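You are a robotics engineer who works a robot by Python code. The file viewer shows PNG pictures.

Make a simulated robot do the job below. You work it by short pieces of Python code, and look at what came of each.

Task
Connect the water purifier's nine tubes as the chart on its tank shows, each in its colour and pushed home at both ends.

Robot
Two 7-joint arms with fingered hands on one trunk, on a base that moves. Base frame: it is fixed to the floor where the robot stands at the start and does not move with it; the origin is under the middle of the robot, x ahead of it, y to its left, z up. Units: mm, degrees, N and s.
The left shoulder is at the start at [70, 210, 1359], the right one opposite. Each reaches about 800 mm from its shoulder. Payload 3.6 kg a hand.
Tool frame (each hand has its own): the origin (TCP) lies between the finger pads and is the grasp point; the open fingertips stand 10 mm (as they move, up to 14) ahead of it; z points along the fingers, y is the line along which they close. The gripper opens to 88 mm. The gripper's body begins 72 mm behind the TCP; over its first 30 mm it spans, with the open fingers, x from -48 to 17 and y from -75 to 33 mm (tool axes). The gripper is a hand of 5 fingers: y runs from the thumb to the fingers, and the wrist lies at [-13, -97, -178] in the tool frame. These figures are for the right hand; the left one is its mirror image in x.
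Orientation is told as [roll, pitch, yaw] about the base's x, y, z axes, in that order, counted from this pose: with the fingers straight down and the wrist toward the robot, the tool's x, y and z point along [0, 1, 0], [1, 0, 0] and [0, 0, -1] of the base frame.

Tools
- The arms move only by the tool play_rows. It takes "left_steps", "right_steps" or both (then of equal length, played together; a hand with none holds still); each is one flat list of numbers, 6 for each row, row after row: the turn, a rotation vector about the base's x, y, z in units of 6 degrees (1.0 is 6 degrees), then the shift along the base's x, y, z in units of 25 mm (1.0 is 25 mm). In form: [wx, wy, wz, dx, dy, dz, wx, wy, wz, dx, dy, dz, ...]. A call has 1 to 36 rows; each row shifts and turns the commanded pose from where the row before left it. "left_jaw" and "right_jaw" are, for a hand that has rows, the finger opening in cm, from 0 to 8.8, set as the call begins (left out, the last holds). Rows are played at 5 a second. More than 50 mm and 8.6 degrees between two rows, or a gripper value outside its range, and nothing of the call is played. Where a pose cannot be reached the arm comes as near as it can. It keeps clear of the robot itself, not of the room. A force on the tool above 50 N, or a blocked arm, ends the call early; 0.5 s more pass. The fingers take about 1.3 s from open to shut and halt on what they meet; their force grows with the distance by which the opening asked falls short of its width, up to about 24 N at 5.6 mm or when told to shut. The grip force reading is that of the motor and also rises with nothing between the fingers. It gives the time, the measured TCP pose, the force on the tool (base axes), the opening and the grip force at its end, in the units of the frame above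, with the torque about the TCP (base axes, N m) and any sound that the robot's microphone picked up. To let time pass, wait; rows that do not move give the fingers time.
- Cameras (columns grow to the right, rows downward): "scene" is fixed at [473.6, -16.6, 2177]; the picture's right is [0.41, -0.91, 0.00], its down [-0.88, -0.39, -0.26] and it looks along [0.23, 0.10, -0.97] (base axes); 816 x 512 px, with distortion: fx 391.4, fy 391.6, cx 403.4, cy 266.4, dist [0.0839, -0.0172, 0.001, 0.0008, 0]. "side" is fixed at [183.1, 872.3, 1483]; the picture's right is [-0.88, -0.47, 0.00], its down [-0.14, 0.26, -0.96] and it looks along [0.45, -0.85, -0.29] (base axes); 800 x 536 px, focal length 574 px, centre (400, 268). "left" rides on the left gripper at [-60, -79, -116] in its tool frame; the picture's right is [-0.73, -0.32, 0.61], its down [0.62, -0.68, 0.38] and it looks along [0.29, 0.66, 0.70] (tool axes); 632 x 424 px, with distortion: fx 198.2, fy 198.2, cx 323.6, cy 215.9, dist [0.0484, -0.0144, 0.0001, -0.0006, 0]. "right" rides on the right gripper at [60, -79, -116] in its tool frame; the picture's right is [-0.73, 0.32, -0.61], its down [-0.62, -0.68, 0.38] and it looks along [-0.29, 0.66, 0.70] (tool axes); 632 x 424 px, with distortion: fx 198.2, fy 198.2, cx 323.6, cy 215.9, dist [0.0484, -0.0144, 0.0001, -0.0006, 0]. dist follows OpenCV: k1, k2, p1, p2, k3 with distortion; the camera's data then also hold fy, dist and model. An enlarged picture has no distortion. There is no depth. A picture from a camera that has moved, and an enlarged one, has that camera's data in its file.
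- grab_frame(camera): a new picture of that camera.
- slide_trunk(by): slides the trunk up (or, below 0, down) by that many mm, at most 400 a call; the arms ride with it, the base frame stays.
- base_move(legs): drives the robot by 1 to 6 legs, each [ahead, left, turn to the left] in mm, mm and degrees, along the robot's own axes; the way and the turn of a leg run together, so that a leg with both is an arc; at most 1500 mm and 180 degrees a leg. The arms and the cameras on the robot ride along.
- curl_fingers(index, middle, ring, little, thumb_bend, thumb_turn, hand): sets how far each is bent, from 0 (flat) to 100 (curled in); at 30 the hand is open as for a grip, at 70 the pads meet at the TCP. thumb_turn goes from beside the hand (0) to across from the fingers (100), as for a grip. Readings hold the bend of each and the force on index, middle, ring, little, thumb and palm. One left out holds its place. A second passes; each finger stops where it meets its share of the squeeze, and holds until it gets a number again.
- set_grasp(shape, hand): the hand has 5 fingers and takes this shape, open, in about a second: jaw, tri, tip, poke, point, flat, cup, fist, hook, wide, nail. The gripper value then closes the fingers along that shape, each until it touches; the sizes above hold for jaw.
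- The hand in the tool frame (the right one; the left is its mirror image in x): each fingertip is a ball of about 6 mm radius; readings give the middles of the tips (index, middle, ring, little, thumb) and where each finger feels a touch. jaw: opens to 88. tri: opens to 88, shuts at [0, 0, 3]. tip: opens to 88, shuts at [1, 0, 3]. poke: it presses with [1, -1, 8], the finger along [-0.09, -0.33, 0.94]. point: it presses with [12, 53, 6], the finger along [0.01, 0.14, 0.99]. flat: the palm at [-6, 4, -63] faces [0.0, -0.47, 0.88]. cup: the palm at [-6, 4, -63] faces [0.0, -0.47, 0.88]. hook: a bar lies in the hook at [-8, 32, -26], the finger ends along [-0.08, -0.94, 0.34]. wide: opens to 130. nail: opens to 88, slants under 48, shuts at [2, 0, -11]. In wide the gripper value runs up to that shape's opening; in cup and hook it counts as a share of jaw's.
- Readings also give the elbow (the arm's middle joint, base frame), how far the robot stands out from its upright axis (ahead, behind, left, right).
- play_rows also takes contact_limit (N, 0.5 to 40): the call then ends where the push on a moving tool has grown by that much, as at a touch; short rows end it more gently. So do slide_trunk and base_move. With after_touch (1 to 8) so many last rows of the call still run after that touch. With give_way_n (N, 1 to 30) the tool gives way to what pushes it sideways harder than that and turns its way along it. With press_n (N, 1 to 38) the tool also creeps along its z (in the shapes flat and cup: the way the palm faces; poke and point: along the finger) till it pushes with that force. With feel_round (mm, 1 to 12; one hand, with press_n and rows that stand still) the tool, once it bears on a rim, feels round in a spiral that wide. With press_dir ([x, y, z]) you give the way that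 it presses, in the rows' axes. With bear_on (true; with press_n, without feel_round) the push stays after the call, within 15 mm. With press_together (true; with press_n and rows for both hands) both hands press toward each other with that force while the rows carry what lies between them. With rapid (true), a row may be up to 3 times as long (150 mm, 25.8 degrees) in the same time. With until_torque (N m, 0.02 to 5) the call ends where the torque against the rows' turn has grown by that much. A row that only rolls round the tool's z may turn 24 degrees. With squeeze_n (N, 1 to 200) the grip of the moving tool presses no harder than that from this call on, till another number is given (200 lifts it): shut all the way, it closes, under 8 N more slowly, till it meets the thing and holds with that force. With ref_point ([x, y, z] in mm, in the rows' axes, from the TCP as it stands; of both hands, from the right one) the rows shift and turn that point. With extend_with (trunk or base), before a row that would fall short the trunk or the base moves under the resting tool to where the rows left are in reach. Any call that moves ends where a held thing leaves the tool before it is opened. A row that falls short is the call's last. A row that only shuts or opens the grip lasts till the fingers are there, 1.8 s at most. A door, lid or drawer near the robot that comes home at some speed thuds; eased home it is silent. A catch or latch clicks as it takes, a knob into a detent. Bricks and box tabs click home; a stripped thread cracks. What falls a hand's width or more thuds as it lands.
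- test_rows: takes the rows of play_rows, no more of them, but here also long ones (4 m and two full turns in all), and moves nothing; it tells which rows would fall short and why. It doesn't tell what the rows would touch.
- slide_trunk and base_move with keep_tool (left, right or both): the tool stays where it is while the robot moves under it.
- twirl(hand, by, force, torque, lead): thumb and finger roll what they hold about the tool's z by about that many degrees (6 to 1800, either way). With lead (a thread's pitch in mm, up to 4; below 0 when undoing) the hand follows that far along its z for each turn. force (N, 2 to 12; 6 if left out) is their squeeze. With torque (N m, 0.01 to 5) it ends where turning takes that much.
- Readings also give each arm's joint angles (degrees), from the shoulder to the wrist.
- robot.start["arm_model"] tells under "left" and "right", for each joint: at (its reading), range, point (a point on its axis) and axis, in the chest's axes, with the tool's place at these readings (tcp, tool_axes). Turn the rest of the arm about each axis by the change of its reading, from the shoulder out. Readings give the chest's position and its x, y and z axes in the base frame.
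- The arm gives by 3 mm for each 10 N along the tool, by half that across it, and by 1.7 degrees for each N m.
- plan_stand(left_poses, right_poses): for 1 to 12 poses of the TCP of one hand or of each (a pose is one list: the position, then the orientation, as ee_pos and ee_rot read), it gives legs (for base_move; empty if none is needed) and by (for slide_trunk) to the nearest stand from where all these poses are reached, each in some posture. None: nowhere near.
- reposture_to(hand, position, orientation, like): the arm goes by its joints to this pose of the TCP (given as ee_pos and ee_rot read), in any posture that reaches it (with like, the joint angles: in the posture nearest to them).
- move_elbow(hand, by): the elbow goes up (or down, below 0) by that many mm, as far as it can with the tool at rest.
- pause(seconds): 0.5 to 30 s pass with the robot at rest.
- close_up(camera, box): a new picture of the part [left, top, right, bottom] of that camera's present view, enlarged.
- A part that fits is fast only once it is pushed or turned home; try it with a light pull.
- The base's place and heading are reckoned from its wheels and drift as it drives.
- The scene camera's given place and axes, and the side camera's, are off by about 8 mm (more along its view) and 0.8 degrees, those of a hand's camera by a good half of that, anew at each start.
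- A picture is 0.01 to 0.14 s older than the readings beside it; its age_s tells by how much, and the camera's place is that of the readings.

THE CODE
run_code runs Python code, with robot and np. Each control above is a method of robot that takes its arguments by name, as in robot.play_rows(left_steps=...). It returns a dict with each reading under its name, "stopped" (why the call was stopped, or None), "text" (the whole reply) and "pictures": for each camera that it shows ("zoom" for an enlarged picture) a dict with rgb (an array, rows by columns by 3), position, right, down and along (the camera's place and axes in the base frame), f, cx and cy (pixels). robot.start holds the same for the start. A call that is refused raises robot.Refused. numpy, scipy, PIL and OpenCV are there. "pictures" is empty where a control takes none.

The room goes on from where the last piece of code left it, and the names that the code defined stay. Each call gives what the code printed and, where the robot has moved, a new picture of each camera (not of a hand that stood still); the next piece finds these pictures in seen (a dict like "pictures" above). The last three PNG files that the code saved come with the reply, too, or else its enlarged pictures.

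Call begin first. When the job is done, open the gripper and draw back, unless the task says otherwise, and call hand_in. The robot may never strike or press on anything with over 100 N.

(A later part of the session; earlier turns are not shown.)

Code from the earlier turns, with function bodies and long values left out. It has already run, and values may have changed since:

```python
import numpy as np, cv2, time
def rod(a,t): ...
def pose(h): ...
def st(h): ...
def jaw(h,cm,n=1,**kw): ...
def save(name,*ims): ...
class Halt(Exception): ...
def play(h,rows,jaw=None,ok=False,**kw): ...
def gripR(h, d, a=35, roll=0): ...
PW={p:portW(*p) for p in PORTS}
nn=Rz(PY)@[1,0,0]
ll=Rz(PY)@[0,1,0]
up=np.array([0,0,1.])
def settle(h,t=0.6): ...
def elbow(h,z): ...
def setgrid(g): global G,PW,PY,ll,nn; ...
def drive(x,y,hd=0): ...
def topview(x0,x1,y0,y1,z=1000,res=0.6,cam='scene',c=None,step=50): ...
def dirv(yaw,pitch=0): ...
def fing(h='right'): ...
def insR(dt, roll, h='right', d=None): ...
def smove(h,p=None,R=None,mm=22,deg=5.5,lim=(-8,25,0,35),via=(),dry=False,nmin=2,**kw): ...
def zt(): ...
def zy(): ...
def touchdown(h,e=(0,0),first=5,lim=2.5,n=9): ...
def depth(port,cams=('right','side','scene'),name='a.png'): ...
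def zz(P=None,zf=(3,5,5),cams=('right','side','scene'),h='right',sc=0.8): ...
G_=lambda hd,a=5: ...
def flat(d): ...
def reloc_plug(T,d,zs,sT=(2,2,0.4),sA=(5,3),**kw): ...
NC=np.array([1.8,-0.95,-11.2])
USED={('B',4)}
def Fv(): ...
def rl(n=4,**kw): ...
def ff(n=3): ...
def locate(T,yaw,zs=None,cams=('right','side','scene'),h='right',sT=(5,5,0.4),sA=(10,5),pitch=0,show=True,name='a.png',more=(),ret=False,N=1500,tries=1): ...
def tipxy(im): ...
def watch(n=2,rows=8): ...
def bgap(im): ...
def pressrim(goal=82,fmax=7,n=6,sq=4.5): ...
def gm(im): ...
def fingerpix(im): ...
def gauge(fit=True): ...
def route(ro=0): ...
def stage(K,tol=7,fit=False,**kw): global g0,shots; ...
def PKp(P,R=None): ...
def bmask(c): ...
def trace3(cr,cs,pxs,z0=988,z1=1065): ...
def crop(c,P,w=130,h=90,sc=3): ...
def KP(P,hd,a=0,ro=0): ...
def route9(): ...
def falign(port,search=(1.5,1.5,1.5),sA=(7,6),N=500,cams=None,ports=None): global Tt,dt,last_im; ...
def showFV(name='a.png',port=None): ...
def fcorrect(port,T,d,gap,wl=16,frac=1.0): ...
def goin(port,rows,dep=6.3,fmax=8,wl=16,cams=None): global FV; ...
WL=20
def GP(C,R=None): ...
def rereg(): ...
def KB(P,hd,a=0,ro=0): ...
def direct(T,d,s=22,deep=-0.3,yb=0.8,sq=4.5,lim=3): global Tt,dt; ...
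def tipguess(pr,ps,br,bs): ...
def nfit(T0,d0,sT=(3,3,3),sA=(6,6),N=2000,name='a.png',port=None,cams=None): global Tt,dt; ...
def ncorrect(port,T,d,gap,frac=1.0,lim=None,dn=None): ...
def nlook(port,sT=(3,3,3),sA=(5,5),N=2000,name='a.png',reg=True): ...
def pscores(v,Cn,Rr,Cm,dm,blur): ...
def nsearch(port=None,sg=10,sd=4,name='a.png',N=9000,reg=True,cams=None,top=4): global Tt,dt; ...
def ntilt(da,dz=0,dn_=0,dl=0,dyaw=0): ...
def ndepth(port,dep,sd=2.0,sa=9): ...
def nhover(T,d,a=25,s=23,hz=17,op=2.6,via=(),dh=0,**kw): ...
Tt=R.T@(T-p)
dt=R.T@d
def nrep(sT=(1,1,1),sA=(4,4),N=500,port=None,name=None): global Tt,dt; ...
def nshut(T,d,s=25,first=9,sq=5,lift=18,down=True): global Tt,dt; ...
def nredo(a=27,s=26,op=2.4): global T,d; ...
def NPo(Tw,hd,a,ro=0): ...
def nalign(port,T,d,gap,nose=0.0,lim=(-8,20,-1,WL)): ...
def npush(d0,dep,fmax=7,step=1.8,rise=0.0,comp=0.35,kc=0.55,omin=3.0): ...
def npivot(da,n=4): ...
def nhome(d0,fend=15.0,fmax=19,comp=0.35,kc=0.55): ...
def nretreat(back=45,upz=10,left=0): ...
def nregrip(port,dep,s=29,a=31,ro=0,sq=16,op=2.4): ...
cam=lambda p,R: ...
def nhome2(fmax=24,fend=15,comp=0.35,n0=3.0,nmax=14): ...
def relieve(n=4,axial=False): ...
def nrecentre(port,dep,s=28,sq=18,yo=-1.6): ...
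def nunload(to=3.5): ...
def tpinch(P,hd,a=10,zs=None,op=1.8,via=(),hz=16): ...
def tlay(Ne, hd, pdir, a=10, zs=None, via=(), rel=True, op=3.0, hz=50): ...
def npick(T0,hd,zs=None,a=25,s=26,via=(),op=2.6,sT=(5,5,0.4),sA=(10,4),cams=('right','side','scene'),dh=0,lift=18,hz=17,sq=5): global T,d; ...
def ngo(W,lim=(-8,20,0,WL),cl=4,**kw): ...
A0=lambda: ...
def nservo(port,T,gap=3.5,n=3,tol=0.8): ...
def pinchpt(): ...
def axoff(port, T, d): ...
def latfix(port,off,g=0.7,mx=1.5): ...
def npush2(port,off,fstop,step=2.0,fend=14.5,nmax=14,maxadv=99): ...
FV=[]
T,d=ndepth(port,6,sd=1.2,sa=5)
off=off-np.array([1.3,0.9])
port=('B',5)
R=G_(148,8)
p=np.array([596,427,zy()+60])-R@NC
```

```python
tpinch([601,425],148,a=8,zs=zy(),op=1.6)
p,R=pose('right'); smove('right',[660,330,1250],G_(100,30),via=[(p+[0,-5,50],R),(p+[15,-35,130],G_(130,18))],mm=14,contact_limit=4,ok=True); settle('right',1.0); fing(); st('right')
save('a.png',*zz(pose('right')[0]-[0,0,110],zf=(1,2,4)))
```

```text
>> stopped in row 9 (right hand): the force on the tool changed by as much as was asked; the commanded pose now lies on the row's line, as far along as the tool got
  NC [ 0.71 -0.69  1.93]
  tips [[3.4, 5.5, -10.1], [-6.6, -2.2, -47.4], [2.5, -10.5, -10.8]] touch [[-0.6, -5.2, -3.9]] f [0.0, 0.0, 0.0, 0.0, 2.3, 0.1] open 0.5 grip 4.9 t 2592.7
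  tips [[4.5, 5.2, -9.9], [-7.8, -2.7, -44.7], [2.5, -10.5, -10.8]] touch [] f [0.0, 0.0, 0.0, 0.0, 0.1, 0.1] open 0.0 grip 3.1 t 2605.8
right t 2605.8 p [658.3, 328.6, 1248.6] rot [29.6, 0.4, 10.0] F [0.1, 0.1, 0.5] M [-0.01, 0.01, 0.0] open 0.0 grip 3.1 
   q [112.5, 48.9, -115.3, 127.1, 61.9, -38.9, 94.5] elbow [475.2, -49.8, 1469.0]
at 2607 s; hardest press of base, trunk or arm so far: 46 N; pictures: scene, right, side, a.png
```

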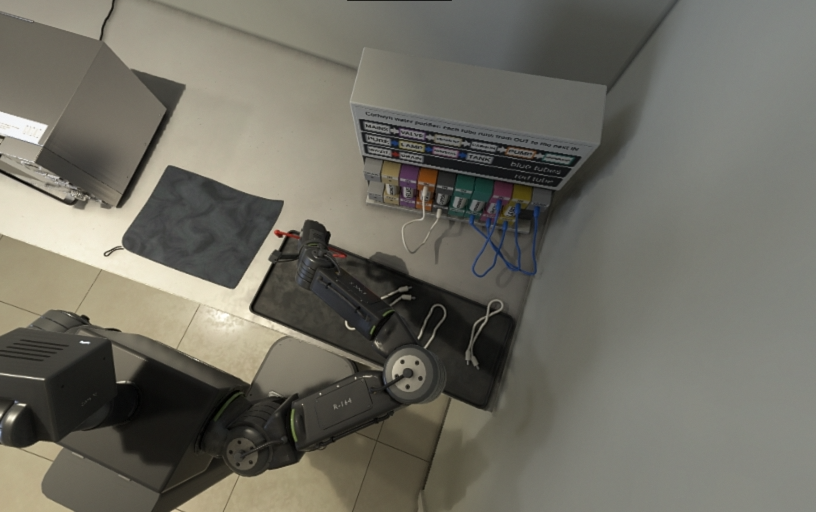

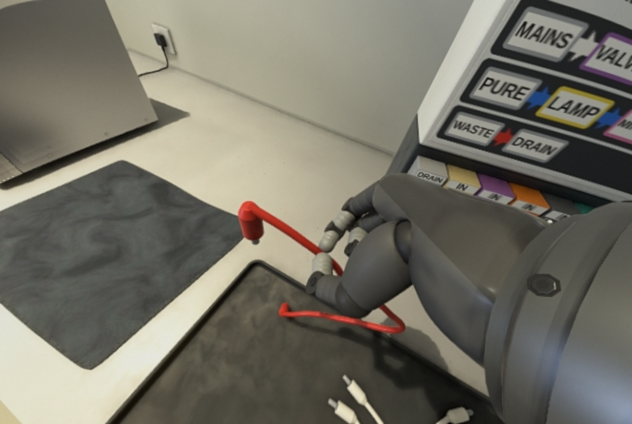

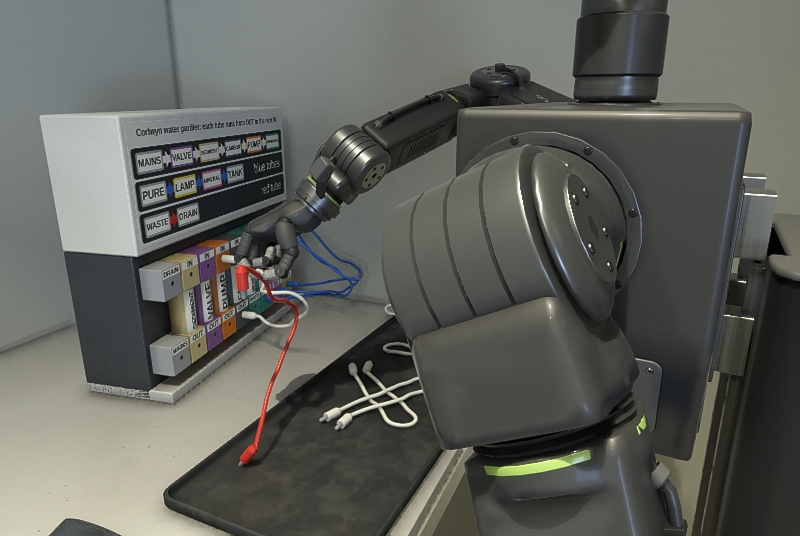

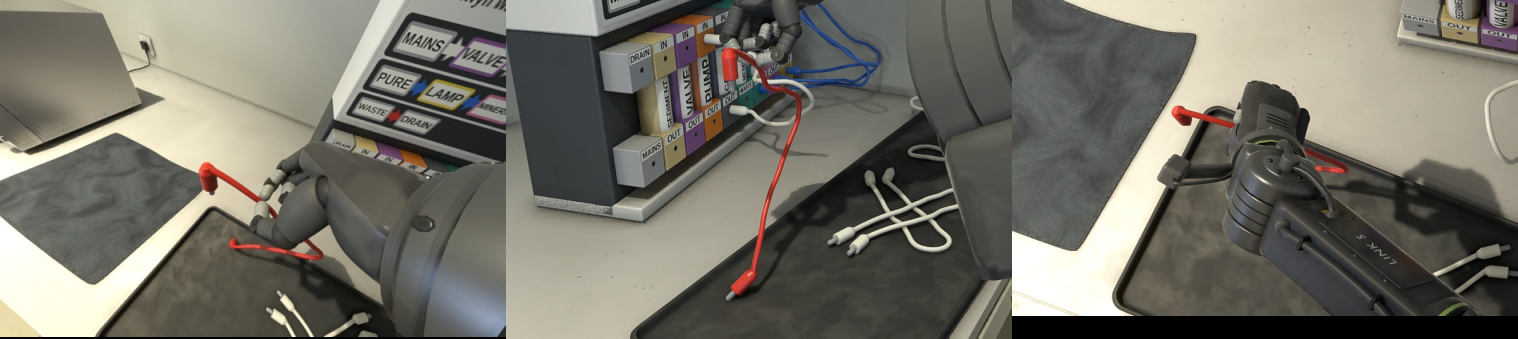

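```python
p,R=pose('right'); smove('right',[670,300,1305],G_(80,35),mm=14); drive(218,335,-0.3)
smove('right',[715,10,1300],G_(42,35),mm=16,dry=True)
smove('right',[715,10,1300],G_(42,35),mm=16); settle('right',1.5); rereg(); st('right')
save('a.png',*zz(pose('right')[0]-[0,0,140],zf=(1,2,4)))
```

```text
base [219.5, 337.2, -0.5]
rows 18 clear [314.5  358.23 207.51  69.28] margin 9 [ 121.3    83.58 -114.62  130.08   53.79  -67.21  113.52] [ 342.09 -180.2  1420.34] every row is in reach
reloc [('T2', 0.98), ('B1', 0.99), ('T5', 0.97), ('B0', 0.99), ('B2', 0.97), ('B3', 0.99)] change [-0.27  0.68 -0.07  0.  ] rms 0.05
reloc [('T5', 0.97)] change [ 0.02 -0.02  0.03  0.  ] rms 0.00
right t 2620.8 p [716.6, 9.0, 1299.9] rot [35.0, -0.1, -47.8] F [0.1, -0.1, 0.4] M [0.0, 0.0, -0.01] open 0.0 grip 3.2 
   q [117.1, 83.9, -110.1, 129.9, 53.7, -67.4, 112.7] elbow [341.2, -180.5, 1416.8]
at 2623 s; hardest press of base, trunk or arm so far: 46 N; pictures: scene, right, left, side, a.png
```

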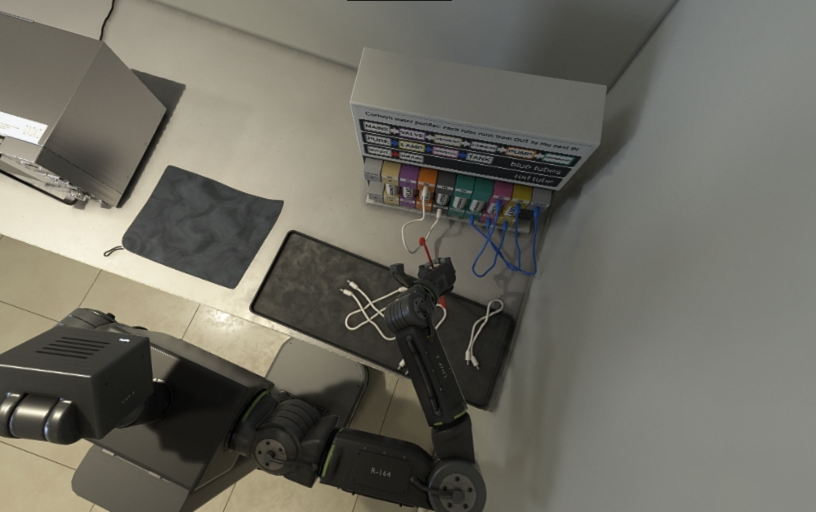

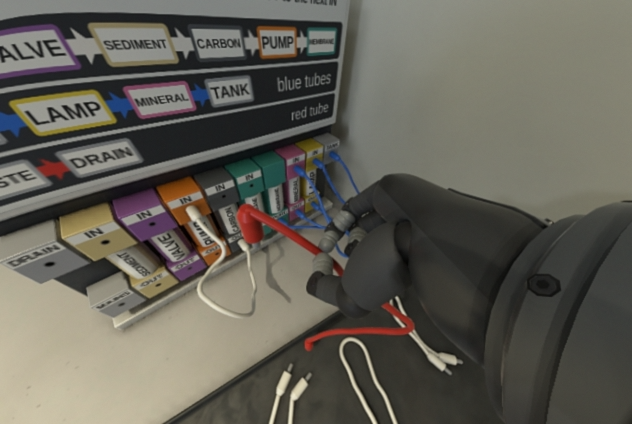

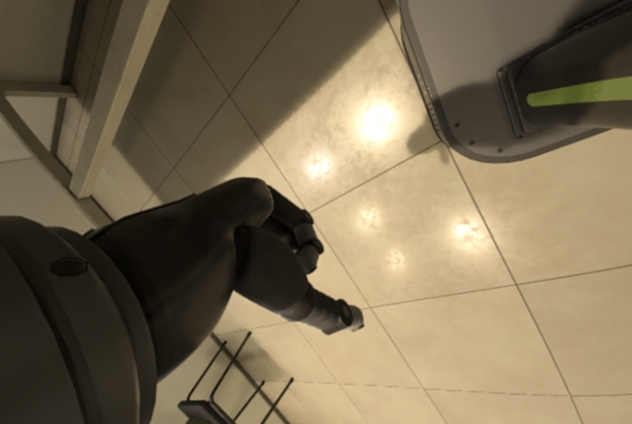

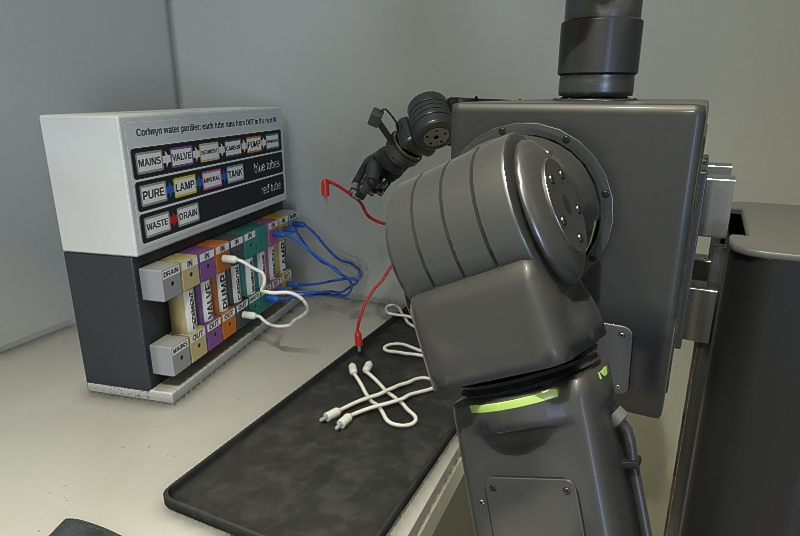

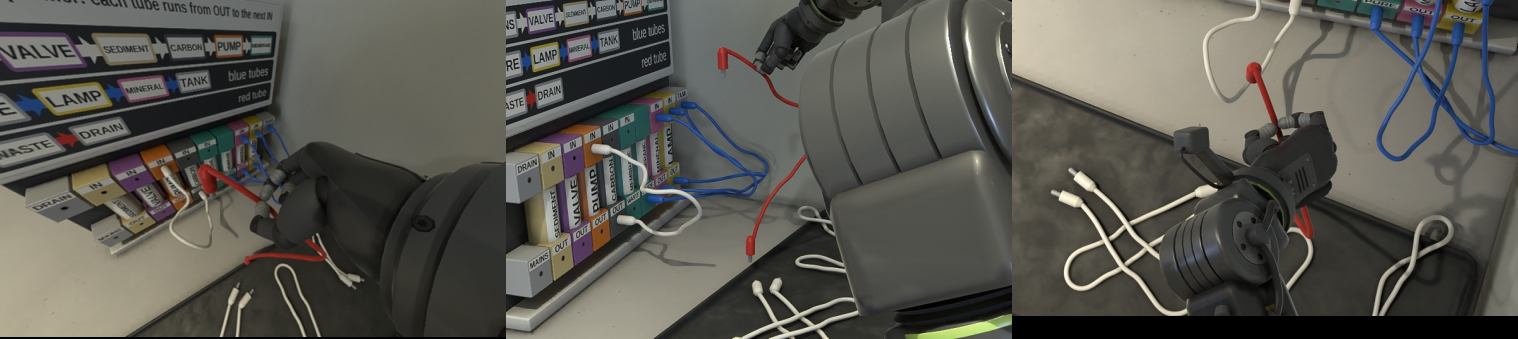

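```python
V=[([775,25,1295],G_(40,35)),([780,25,1245],G_(40,32)),([775,-25,1170],G_(35,22)),([795,-25,1095],G_(33,14))]
smove('right',[805,-22,1062],G_(33,10),via=V,mm=14,contact_limit=4,ok=True); settle('right',0.8); st('right')
save('a.png',*zz(pose('right')[0]-[0,0,40],zf=(1.3,3.5,4)))
```

```text
right t 2641.9 p [804.5, -21.9, 1060.9] rot [9.9, 0.1, -57.0] F [-0.3, 0.8, 0.1] M [0.0, 0.02, 0.02] open 0.0 grip 2.7 
   q [90.9, 50.0, -121.9, 89.7, 46.8, -61.9, 121.9] elbow [503.7, -95.5, 1387.4]
at 2642 s; hardest press of base, trunk or arm so far: 46 N; pictures: scene, right, side, a.png
```

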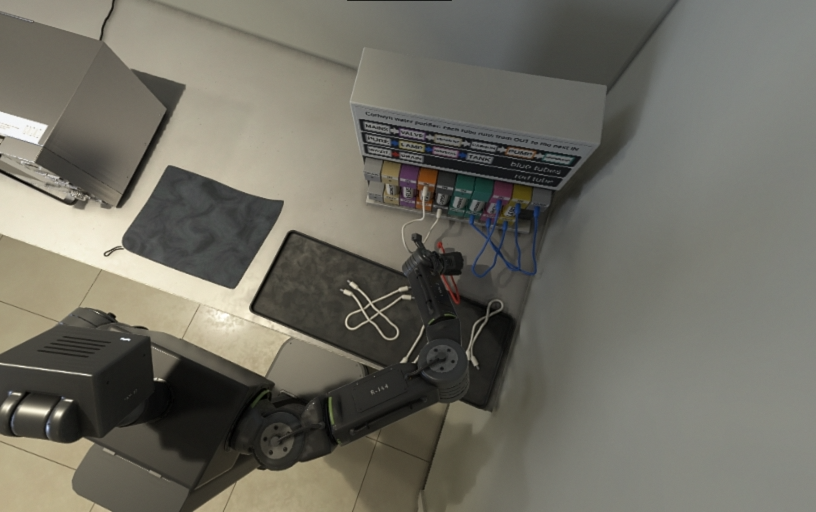

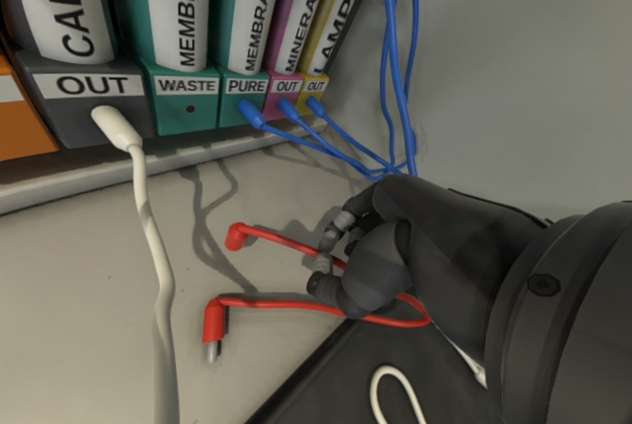

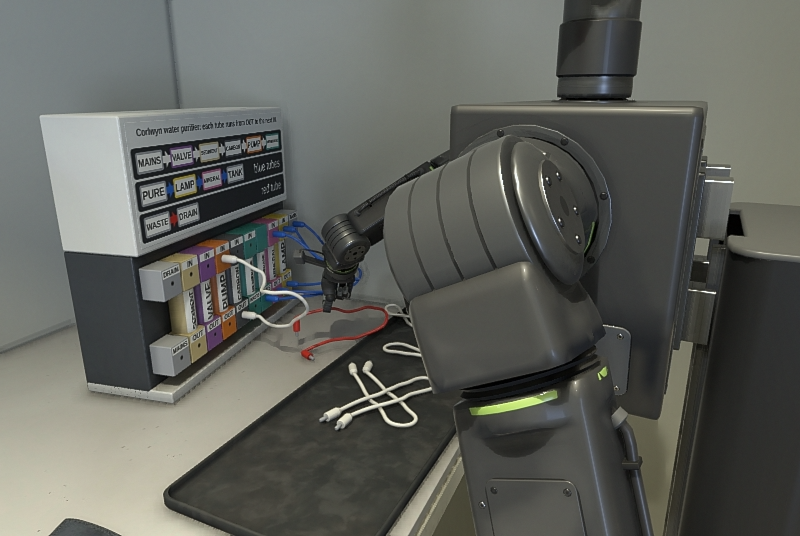

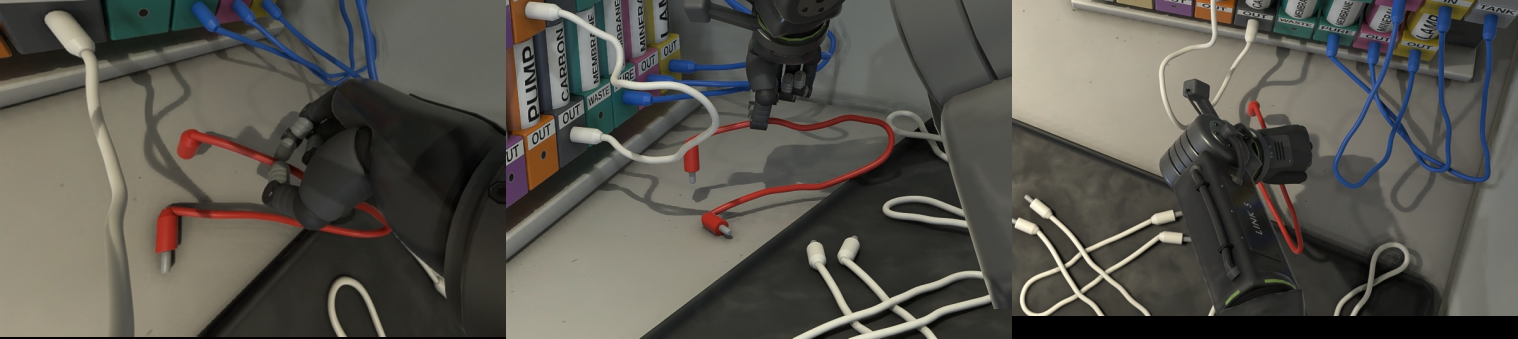

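```python
R=G_(33,10); u=dirv(30); N0=np.array([826,-20,zt()])
K=[N0+[0,0,72],N0+[0,0,52],N0-u*10+[0,0,45],N0-u*28+[0,0,33],N0-u*42+[0,0,19],N0-u*52+[0,0,10]]
smove('right',K[-1]-R@NC,R,via=[(k-R@NC,R) for k in K[:-1]],mm=10,contact_limit=4,ok=True); im=zz(K[-1]+u*40,zf=(1.8,4,4))
jaw('right',1.6,2); jaw('right',3.0,3); smove('right',pose('right')[0]+[0,0,60],mm=12,contact_limit=3,ok=True); settle('right',0.5)
save('b.png',*im); save('a.png',topview(700,940,-130,110,z=995,res=0.35,cam='right'))
```

```text
>> stopped in row 14 (right hand): the force on the tool changed by as much as was asked; the commanded pose now lies on the row's line, as far along as the tool got
  off target by 5.3 mm 0.1 deg [2.47 0.8  4.57]
at 2654 s; hardest press of base, trunk or arm so far: 46 N; pictures: scene, right, side, b.png, a.png
```

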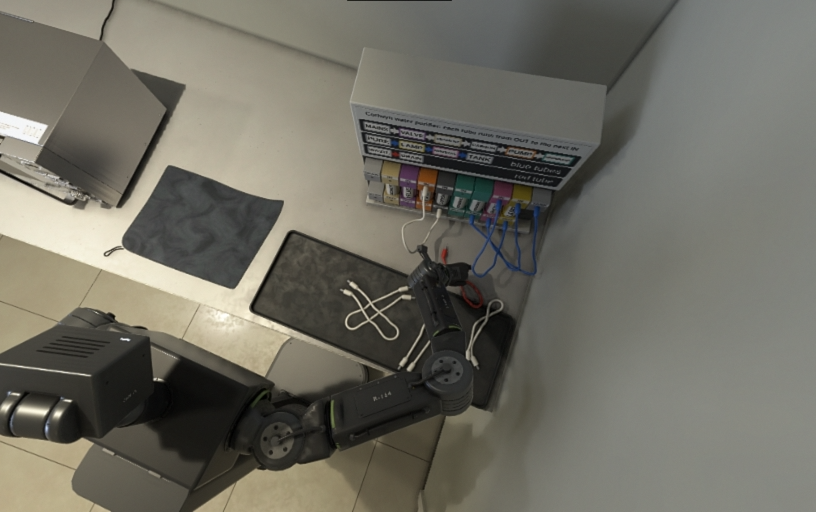

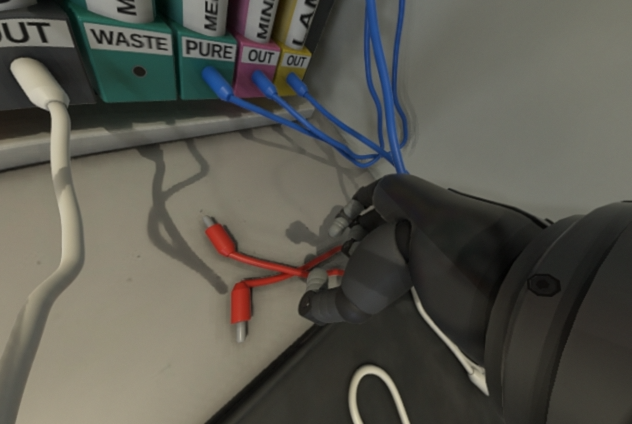

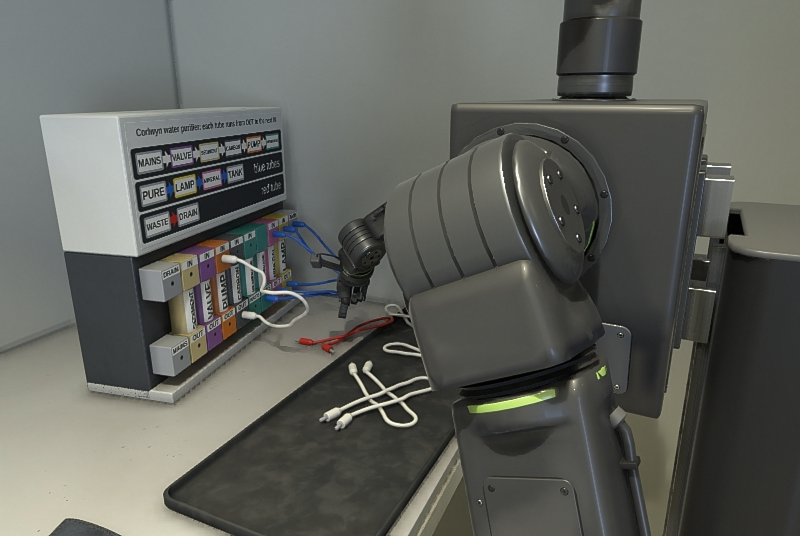

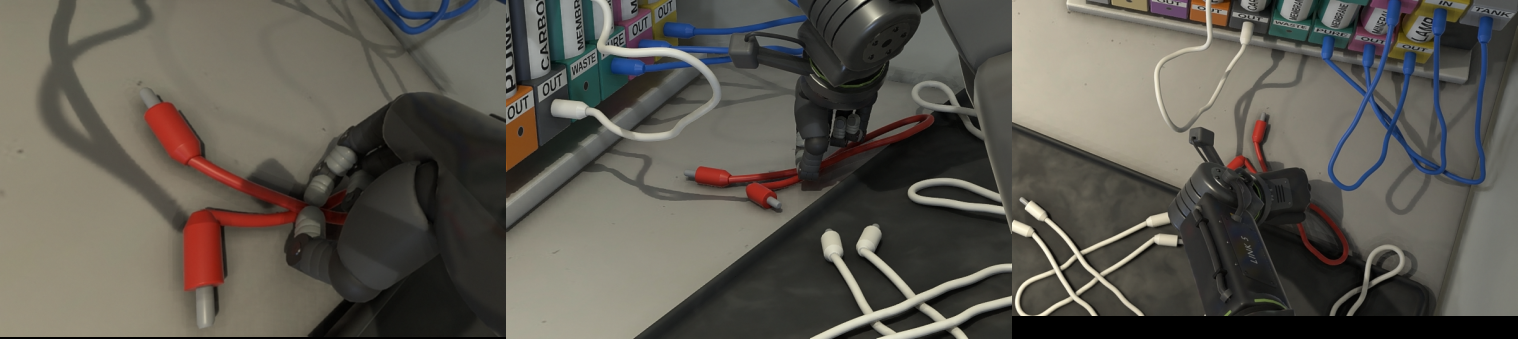

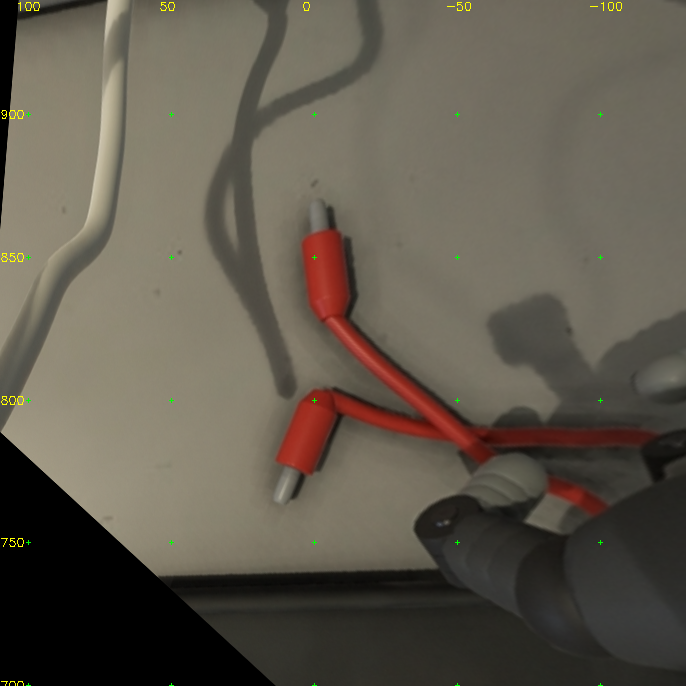

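```python
smove('right',[815,-20,1070],G_(25,20)); elbow('right',1170); st('right'); rl(srch=9)
npick([870,-1],6,dh=3,s=27,sq=7); st('right')
```

```text
>> right hand out of reach, approached as far as the arm can: row 1
right t 2657.1 p [813.5, -19.8, 1069.7] rot [19.8, -0.3, -65.1] F [-1.2, -0.2, 0.0] M [-0.02, 0.01, 0.01] open 29.8 grip 0.0 
   q [35.9, 44.9, -40.9, 91.7, 15.9, -80.5, 102.1] elbow [438.5, -80.8, 1223.3]
reloc [('B5', 0.95)] change [-0.47 -0.54 -0.35 -0.  ] rms 0.00
fit T [868.66  -1.35 995.55] d [0.99 0.13 0.01] yaw 7.4 pitch 0.3 ['right 74/75/75', 'side 55/65/71', 'scene 36/48/73']
fit T [868.75  -1.46 995.42] d [0.99 0.13 0.01] yaw 7.6 pitch 0.4 ['right 54/54/77', 'side 25/39/71', 'scene 27/29/73']
  >> stopped in row 8 (right hand): the force on the tool changed by as much as was asked; the commanded pose now lies on the row's line, as far along as the tool got
  NC-C [1.08 0.42 1.79] touch [] [0.0, 0.0, 0.0, 0.0, 0.0, 0.0]
  tips [[2.6, 8.2, -10.7], [-7.0, -2.0, -49.1], [2.2, -13.0, -12.4]] touch [[2.9, 4.6, -12.1], [0.8, -10.1, -12.4]] f [5.9, 0.1, 0.0, 0.0, 8.1, 0.1] open 8.3 grip 7.2 t 2666.8
  tips [[2.6, 8.2, -10.7], [-7.0, -2.0, -49.1], [2.2, -13.0, -12.4]] touch [[3.1, 5.4, -12.9], [0.5, -9.2, -14.2]] f [5.6, 0.0, 0.0, 0.0, 5.4, 0.0] open 8.0 grip 6.9 t 2667.9
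  t2667.9 s 25.8 out -3.0 y 3.0 a 1.8 skew 9.1 | I [  2.6   8.2 -10.7] T [  2.2 -13.  -12.4] I 5.6 M 0.0 T 5.4 o 8.0
right t 2667.9 p [845.7, -5.5, 1002.3] rot [25.1, -0.1, -79.6] F [0.6, 0.0, -0.4] M [0.03, 0.0, 0.02] open 8.0 grip 6.9 
   q [36.2, 30.8, -41.5, 72.7, 1.7, -76.2, 117.1] elbow [465.0, -20.9, 1192.6]
at 2668 s; hardest press of base, trunk or arm so far: 46 N; pictures: scene, right, side, b.png, a.png
```

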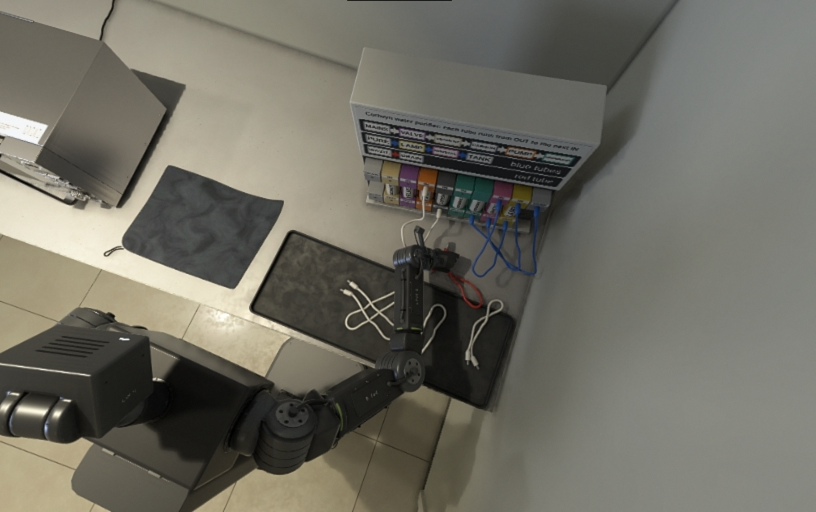

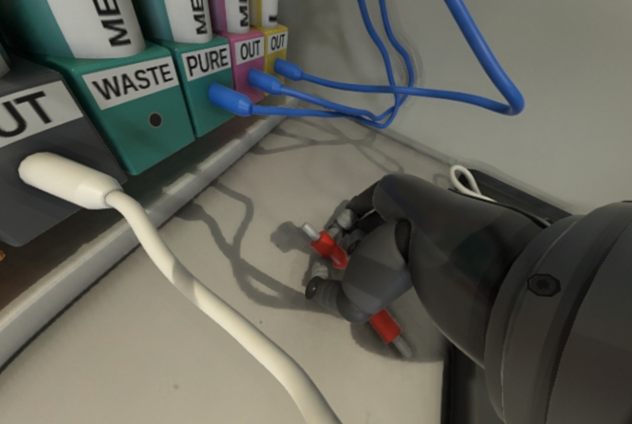

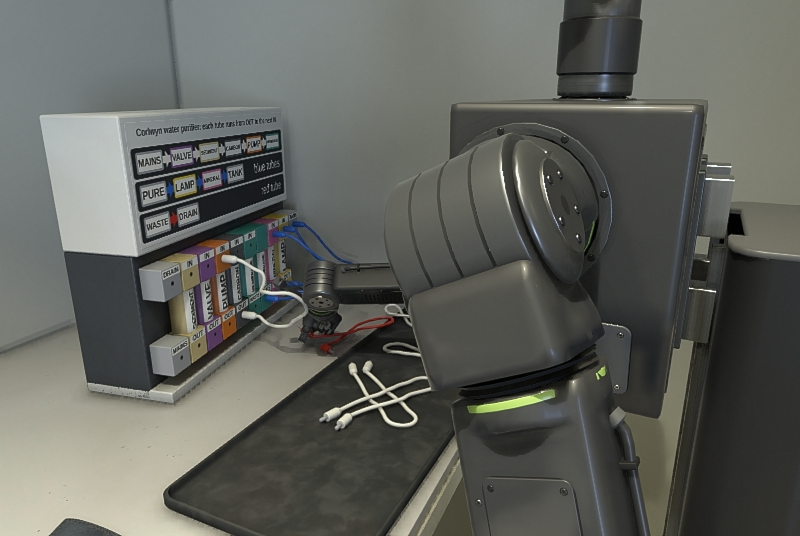

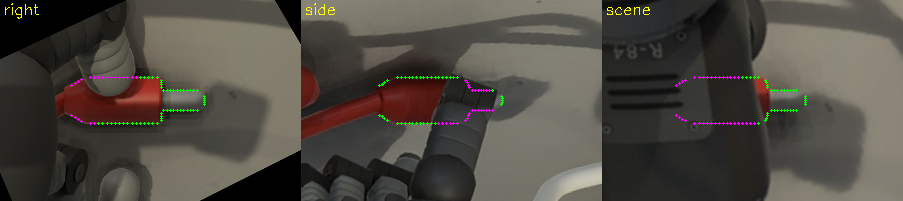

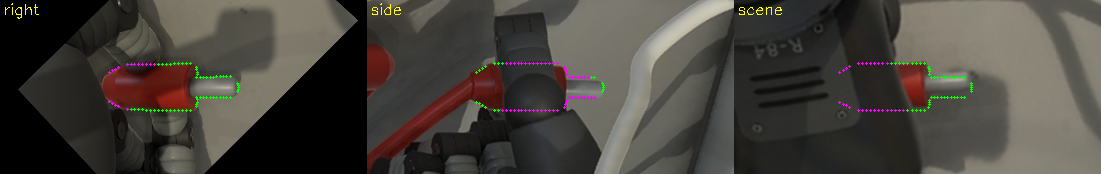

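```python
def nredo(a=20,s=27,op=2.6,zs=None,sq=7,hdmin=9):
    global T,d
    zs=zt() if zs is None else zs
    p,R=pose('right'); O=p+R@NC; a0=A0(); hd=flat(R[:,0])
    R1=gripR('right',hd,np.clip(a0+10,12,27),0); O1=np.array([O[0],O[1],zs+7+10]); smove('right',O1-R1@NC,R1,mm=10,contact_limit=3,ok=True)
    touchdown('right',(0,0),first=4,lim=2.0); p,R=pose('right'); T=p+R@Tt; T[2]=zs+7; d=flat(R@dt); jaw('right',op,4)
    p,R=pose('right'); smove('right',p+[0,0,32],mm=10,contact_limit=3,ok=True); settle('right',0.5)
    h=np.degrees(np.arctan2(d[1],d[0])); T,d=locate(T,h,zs,name=None,sT=(4,4,0.4),sA=(10,3)); h=np.degrees(np.arctan2(d[1],d[0]))
    nhover(T,d,a=a,s=s-1,op=op,dh=max(0,hdmin-h),contact_limit=3); settle('right',0.5); T,d=reloc_plug(T,d,zs,name='b.png')
    T,d=nshut(T,d,s=s,first=9,sq=sq); return T,d
nredo(20,27); st('right')
```

```text
>> stopped in row 7 (right hand): the force on the tool changed by as much as was asked; the commanded pose now lies on the row's line, as far along as the tool got
fit T [868.43  -5.94 995.3 ] d [1.   0.02 0.  ] yaw 1.3 pitch 0.1 ['right 62/63/77', 'side 38/63/69', 'scene 0/0/73']
fit T [867.93  -5.27 995.21] d [ 1.    0.02 -0.01] yaw 1.1 pitch -0.5 ['right 55/55/77', 'side 22/35/69', 'scene 4/6/73']
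  >> stopped in row 8 (right hand): the force on the tool changed by as much as was asked; the commanded pose now lies on the row's line, as far along as the tool got
  NC-C [-0.74 -1.41  1.4 ] touch [[-1.7, 15.5, -4.7]] [0.5, 0.0, 0.0, 0.1, 0.2, 0.0]
  tips [[2.7, 8.2, -9.9], [-6.3, -2.2, -49.5], [2.3, -14.0, -11.6]] touch [[2.2, 6.4, -10.2], [0.8, -9.1, -11.2]] f [8.2, 0.1, 0.0, 0.0, 8.6, 0.0] open 8.8 grip 6.8 t 2683.7
  tips [[2.7, 8.2, -9.9], [-6.3, -2.2, -49.5], [2.3, -14.0, -11.6]] touch [[3.4, 5.1, -9.8], [2.6, -8.7, -11.6]] f [6.2, 0.1, 0.0, 0.1, 6.1, 0.1] open 8.0 grip 7.1 t 2684.9
  t2684.9 s 27.6 out 0.5 y 0.9 a 22.4 skew 9.1 | I [ 2.7  8.2 -9.9] T [  2.3 -14.  -11.6] I 6.2 M 0.1 T 6.1 o 8.0
right t 2684.9 p [842.8, -8.6, 1001.5] rot [19.7, 0.1, -81.0] F [-0.3, 0.4, -0.3] M [-0.01, 0.01, -0.01] open 8.0 grip 7.1 
   q [57.6, 37.9, -79.5, 69.0, 26.6, -75.5, 131.9] elbow [507.5, -40.1, 1265.9]
at 2685 s; hardest press of base, trunk or arm so far: 46 N; pictures: scene, right, side, b.png, a.png
```

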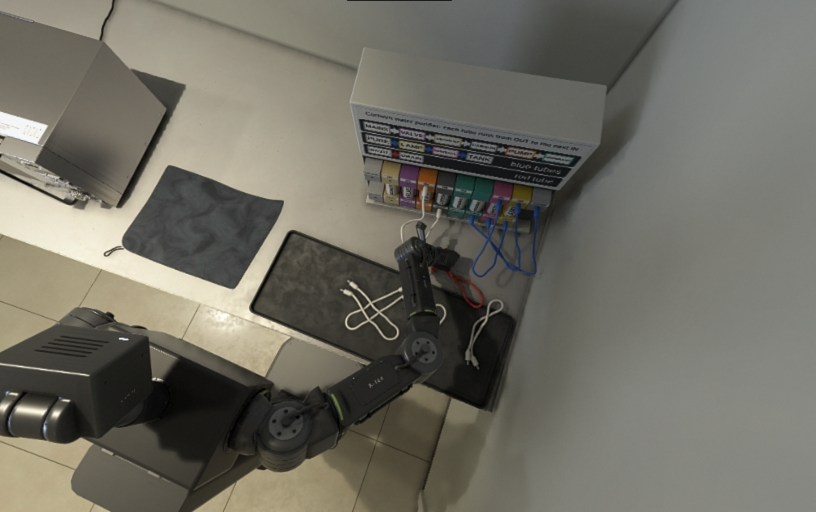

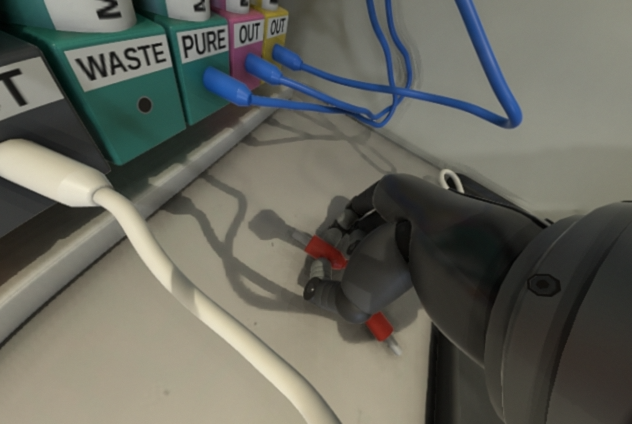

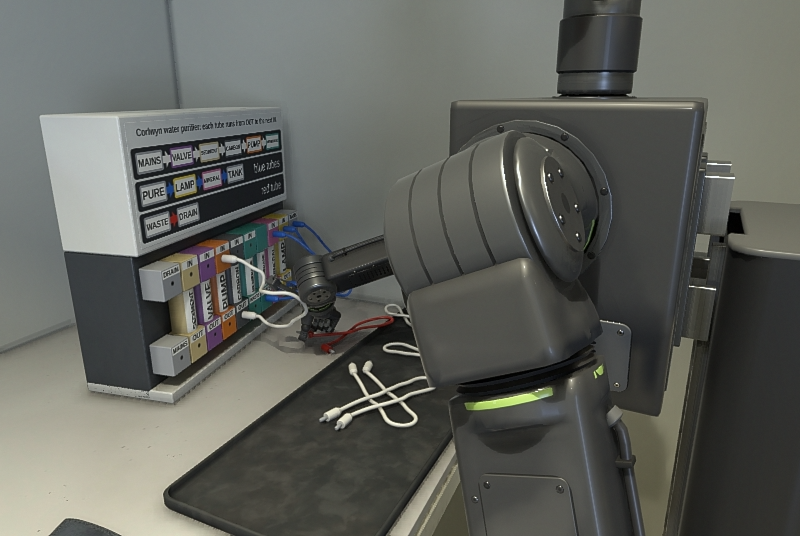

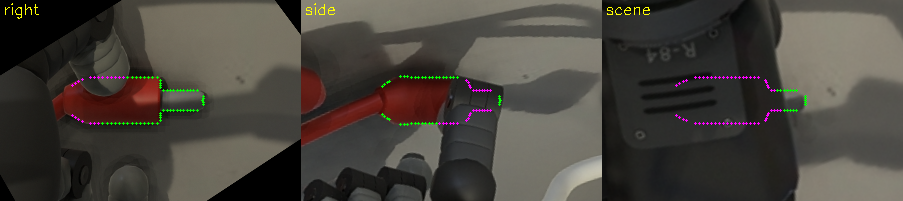

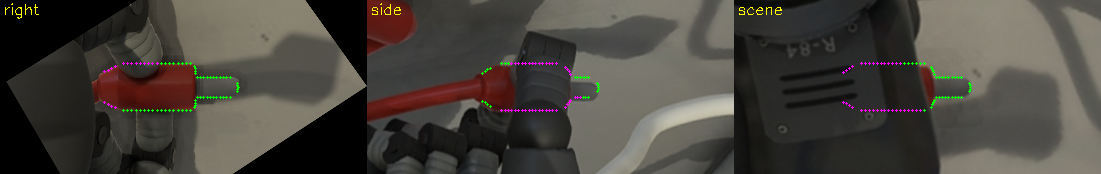

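```python
def ipose(port,gap,roll=0,nose=0,du=0,dl=0):
    R=insR(dt,roll,d=rod(-ll,np.radians(nose))@nn); return PW[port]-nn*gap+up*du+ll*dl-R@Tt,R
def igo(port,gap,roll=0,nose=0,via=(),lim=(-8,20,-1,WL),cl=3,dry=False,mm=12,**kw):
    p1,R1=ipose(port,gap,roll,nose,**kw); r=smove('right',p1,R1,via=via,lim=lim,contact_limit=cl,ok=True,dry=dry,mm=mm,deg=4)
    if not dry: settle('right',0.5)
igo(port,-22,10,5,via=[ipose(port,35,10,5)],dry=True)
p,R=pose('right'); igo(port,35,10,5,via=[(p+[10,-8,28],R)]); rl(); T,d=nrep((1.5,1.5,1.5),(6,8),1000,port=port,name='b.png'); print(Fv())
igo(port,9,10,5); rl(); T,d=nrep((1,1,1),(4,4),600,port=port,name='a.png'); print(Fv()); st('right')
```

```text
rows 13 clear [ 18.83  80.48  -3.96 182.81] margin 6 [ 66.18  23.97 -74.1   35.    41.31 -48.49 104.77] [ 556.89   19.3  1289.7 ] every row is in reach
reloc [('B3', 0.98), ('B5', 0.94)] change [ 0.64 -0.08  1.69 -0.04] rms 0.03
  t2689.3 s 26.1 out -1.8 y 3.1 a 19.0 skew 5.8 | I [ 2.7  8.2 -9.9] T [  2.3 -14.  -11.6] I 6.0 M 0.0 T 6.0 o 7.9
     gap 36.3 left 1.02 up 1.78 nose left 2.8 up 9.2
[ 0.13  0.04 -0.4 ]
reloc [('B3', 0.98)] change [-0.4   1.21  0.4  -0.  ] rms 0.00
  t2691.7 s 26.6 out -1.4 y 0.3 a 18.3 skew 4.9 | I [ 2.7  8.2 -9.9] T [  2.3 -14.  -11.6] I 6.0 M 0.0 T 5.8 o 7.9
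     gap 8.4 left 1.02 up 1.04 nose left 0.9 up 5.7
[-0.29 -0.42 -0.2 ]
right t 2691.7 p [925.6, 4.3, 1046.7] rot [24.9, 9.4, -71.0] F [0.3, -0.6, -0.5] M [-0.02, -0.02, 0.02] open 7.9 grip 6.8 
   q [64.9, 30.9, -75.1, 48.8, 39.8, -58.2, 110.9] elbow [539.2, -10.8, 1289.6]
at 2692 s; hardest press of base, trunk or arm so far: 46 N; pictures: scene, right, side, b.png, a.png
```

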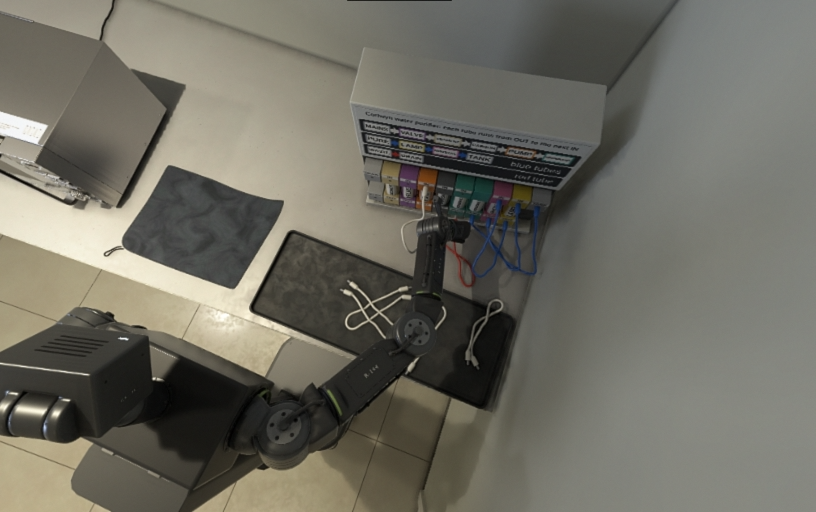

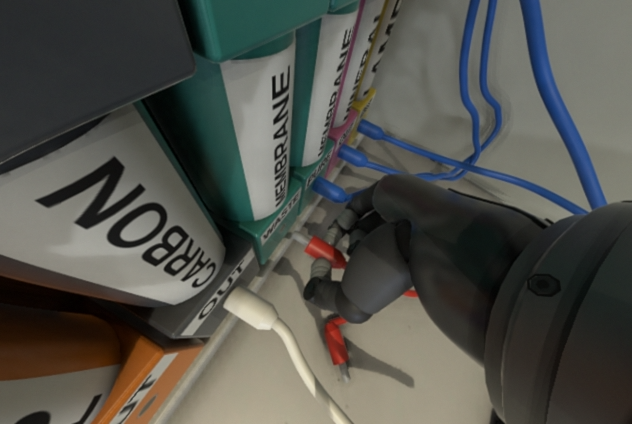

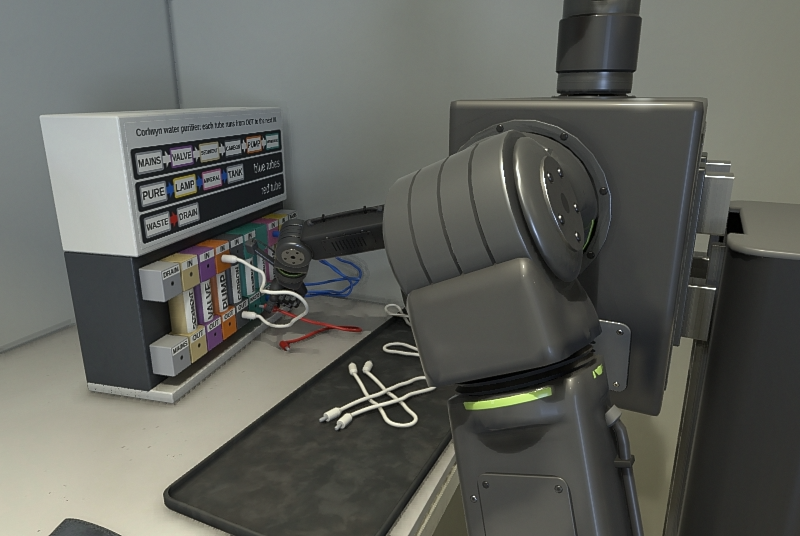

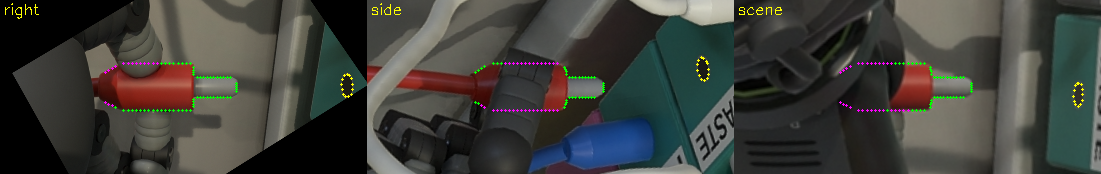

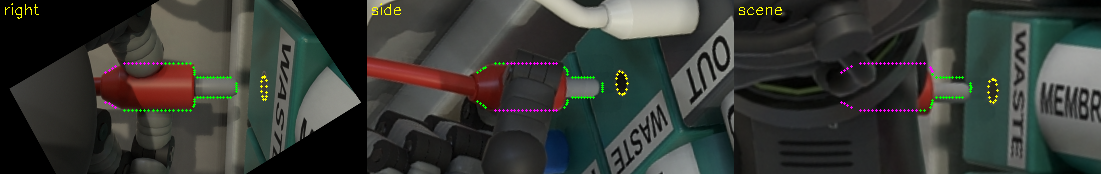

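```python
def camclr():
    p,R=pose('right'); c=p+R@np.array([63,-86,-124.]); s=(c-PW['B',0])@nn; return (0 if c[2]-17<G[2]+155 else 29)-s-17
def nenter(port,T,piv=7,f1=1.6,f2=6.0,sq=12):
    global off,FV
    T,d=nservo(port,T); e=T-PW[port]
    if np.hypot(e@ll,e[2])>1.3: raise Halt('not on the axis')
    off=axoff(port,T,d); O=pinchpt(); cur=np.array([(O-PW[port])@ll-e@ll,(O-PW[port])[2]-e[2]]); dep0=e@nn; print('  off',off,'cur',cur,'cam %.1f'%camclr())
    for k in range(8):
        dep=dep0+(pinchpt()-O)@nn; w=np.clip((dep-1.0)/3.5,0,1); n=max(1.5,0.8-dep)
        r=play('right',[[0,0,0,*((nn*n+latfix(port,cur+(off-cur)*w))/25)]]+[[0]*6]*3,ok=True); F=Fv(); dep=dep0+(pinchpt()-O)@nn; e=pinchpt()-PW[port]
        print('  dep %.1f (l%.1f u%.1f)'%(dep,e@ll-off[0],e[2]-off[1]),F,ff(),'cam %.1f'%camclr())
        if -F[0]>2.2 and dep<1.2: raise Halt('missed')
        if -F[0]>f1 and dep>3 or dep>5 or -F[0]>3.5 or (camclr()<1 and dep>3): break
    play('right',[[0,0,0,*(latfix(port,off,0.8,2)/25)]]+[[0]*6]*3,ok=True)
    if piv: npivot(piv)
    play('right',[[0]*6]*3,0,squeeze_n=sq)
    res=npush2(port,off,f2,step=1.6,maxadv=4); dep=dep0+(pinchpt()-O)@nn; print('  kin depth %.1f cam %.1f'%(dep,camclr()))
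    FV=[]; T,d=ndepth(port,min(dep,8)-0.5,sd=1.2,sa=5); showFV('a.png',port); return T,d
T,d=nenter(port,T,piv=7)
```

```text
t2692.6 s 26.2 out -0.2 y 1.8 a 18.5 skew 5.5 | I [ 2.7  8.2 -9.9] T [  2.3 -14.  -11.6] I 6.0 M 0.1 T 5.9 o 7.9
     gap 4.3 left -3.48 up -1.85 nose left 0.3 up 5.3
  t2693.4 s 26.1 out -1.2 y -0.5 a 18.3 skew 5.6 | I [ 2.7  8.2 -9.9] T [  2.3 -14.  -11.6] I 5.9 M 0.0 T 5.8 o 7.9
     gap 3.2 left 3.40 up 1.40 nose left 0.2 up 5.6
  t2694.3 s 27.3 out -2.0 y 0.2 a 20.2 skew 6.6 | I [ 2.7  8.2 -9.9] T [  2.3 -14.  -11.6] I 6.0 M 0.0 T 6.1 o 7.9
     gap 3.1 left -1.97 up -0.62 nose left -0.4 up 3.5
Traceback (most recent call last):
  File "code495", line 19, in <module>
    T,d=nenter(port,T,piv=7)
        ~~~~~~^^^^^^^^^^^^^^
  File "code495", line 6, in nenter
    if np.hypot(e@ll,e[2])>1.3: raise Halt('not on the axis')
                                ^^^^^^^^^^^^^^^^^^^^^^^^^^^^^
Halt: not on the axis
at 2694 s; hardest press of base, trunk or arm so far: 46 N; pictures: scene, right, side, b.png
```

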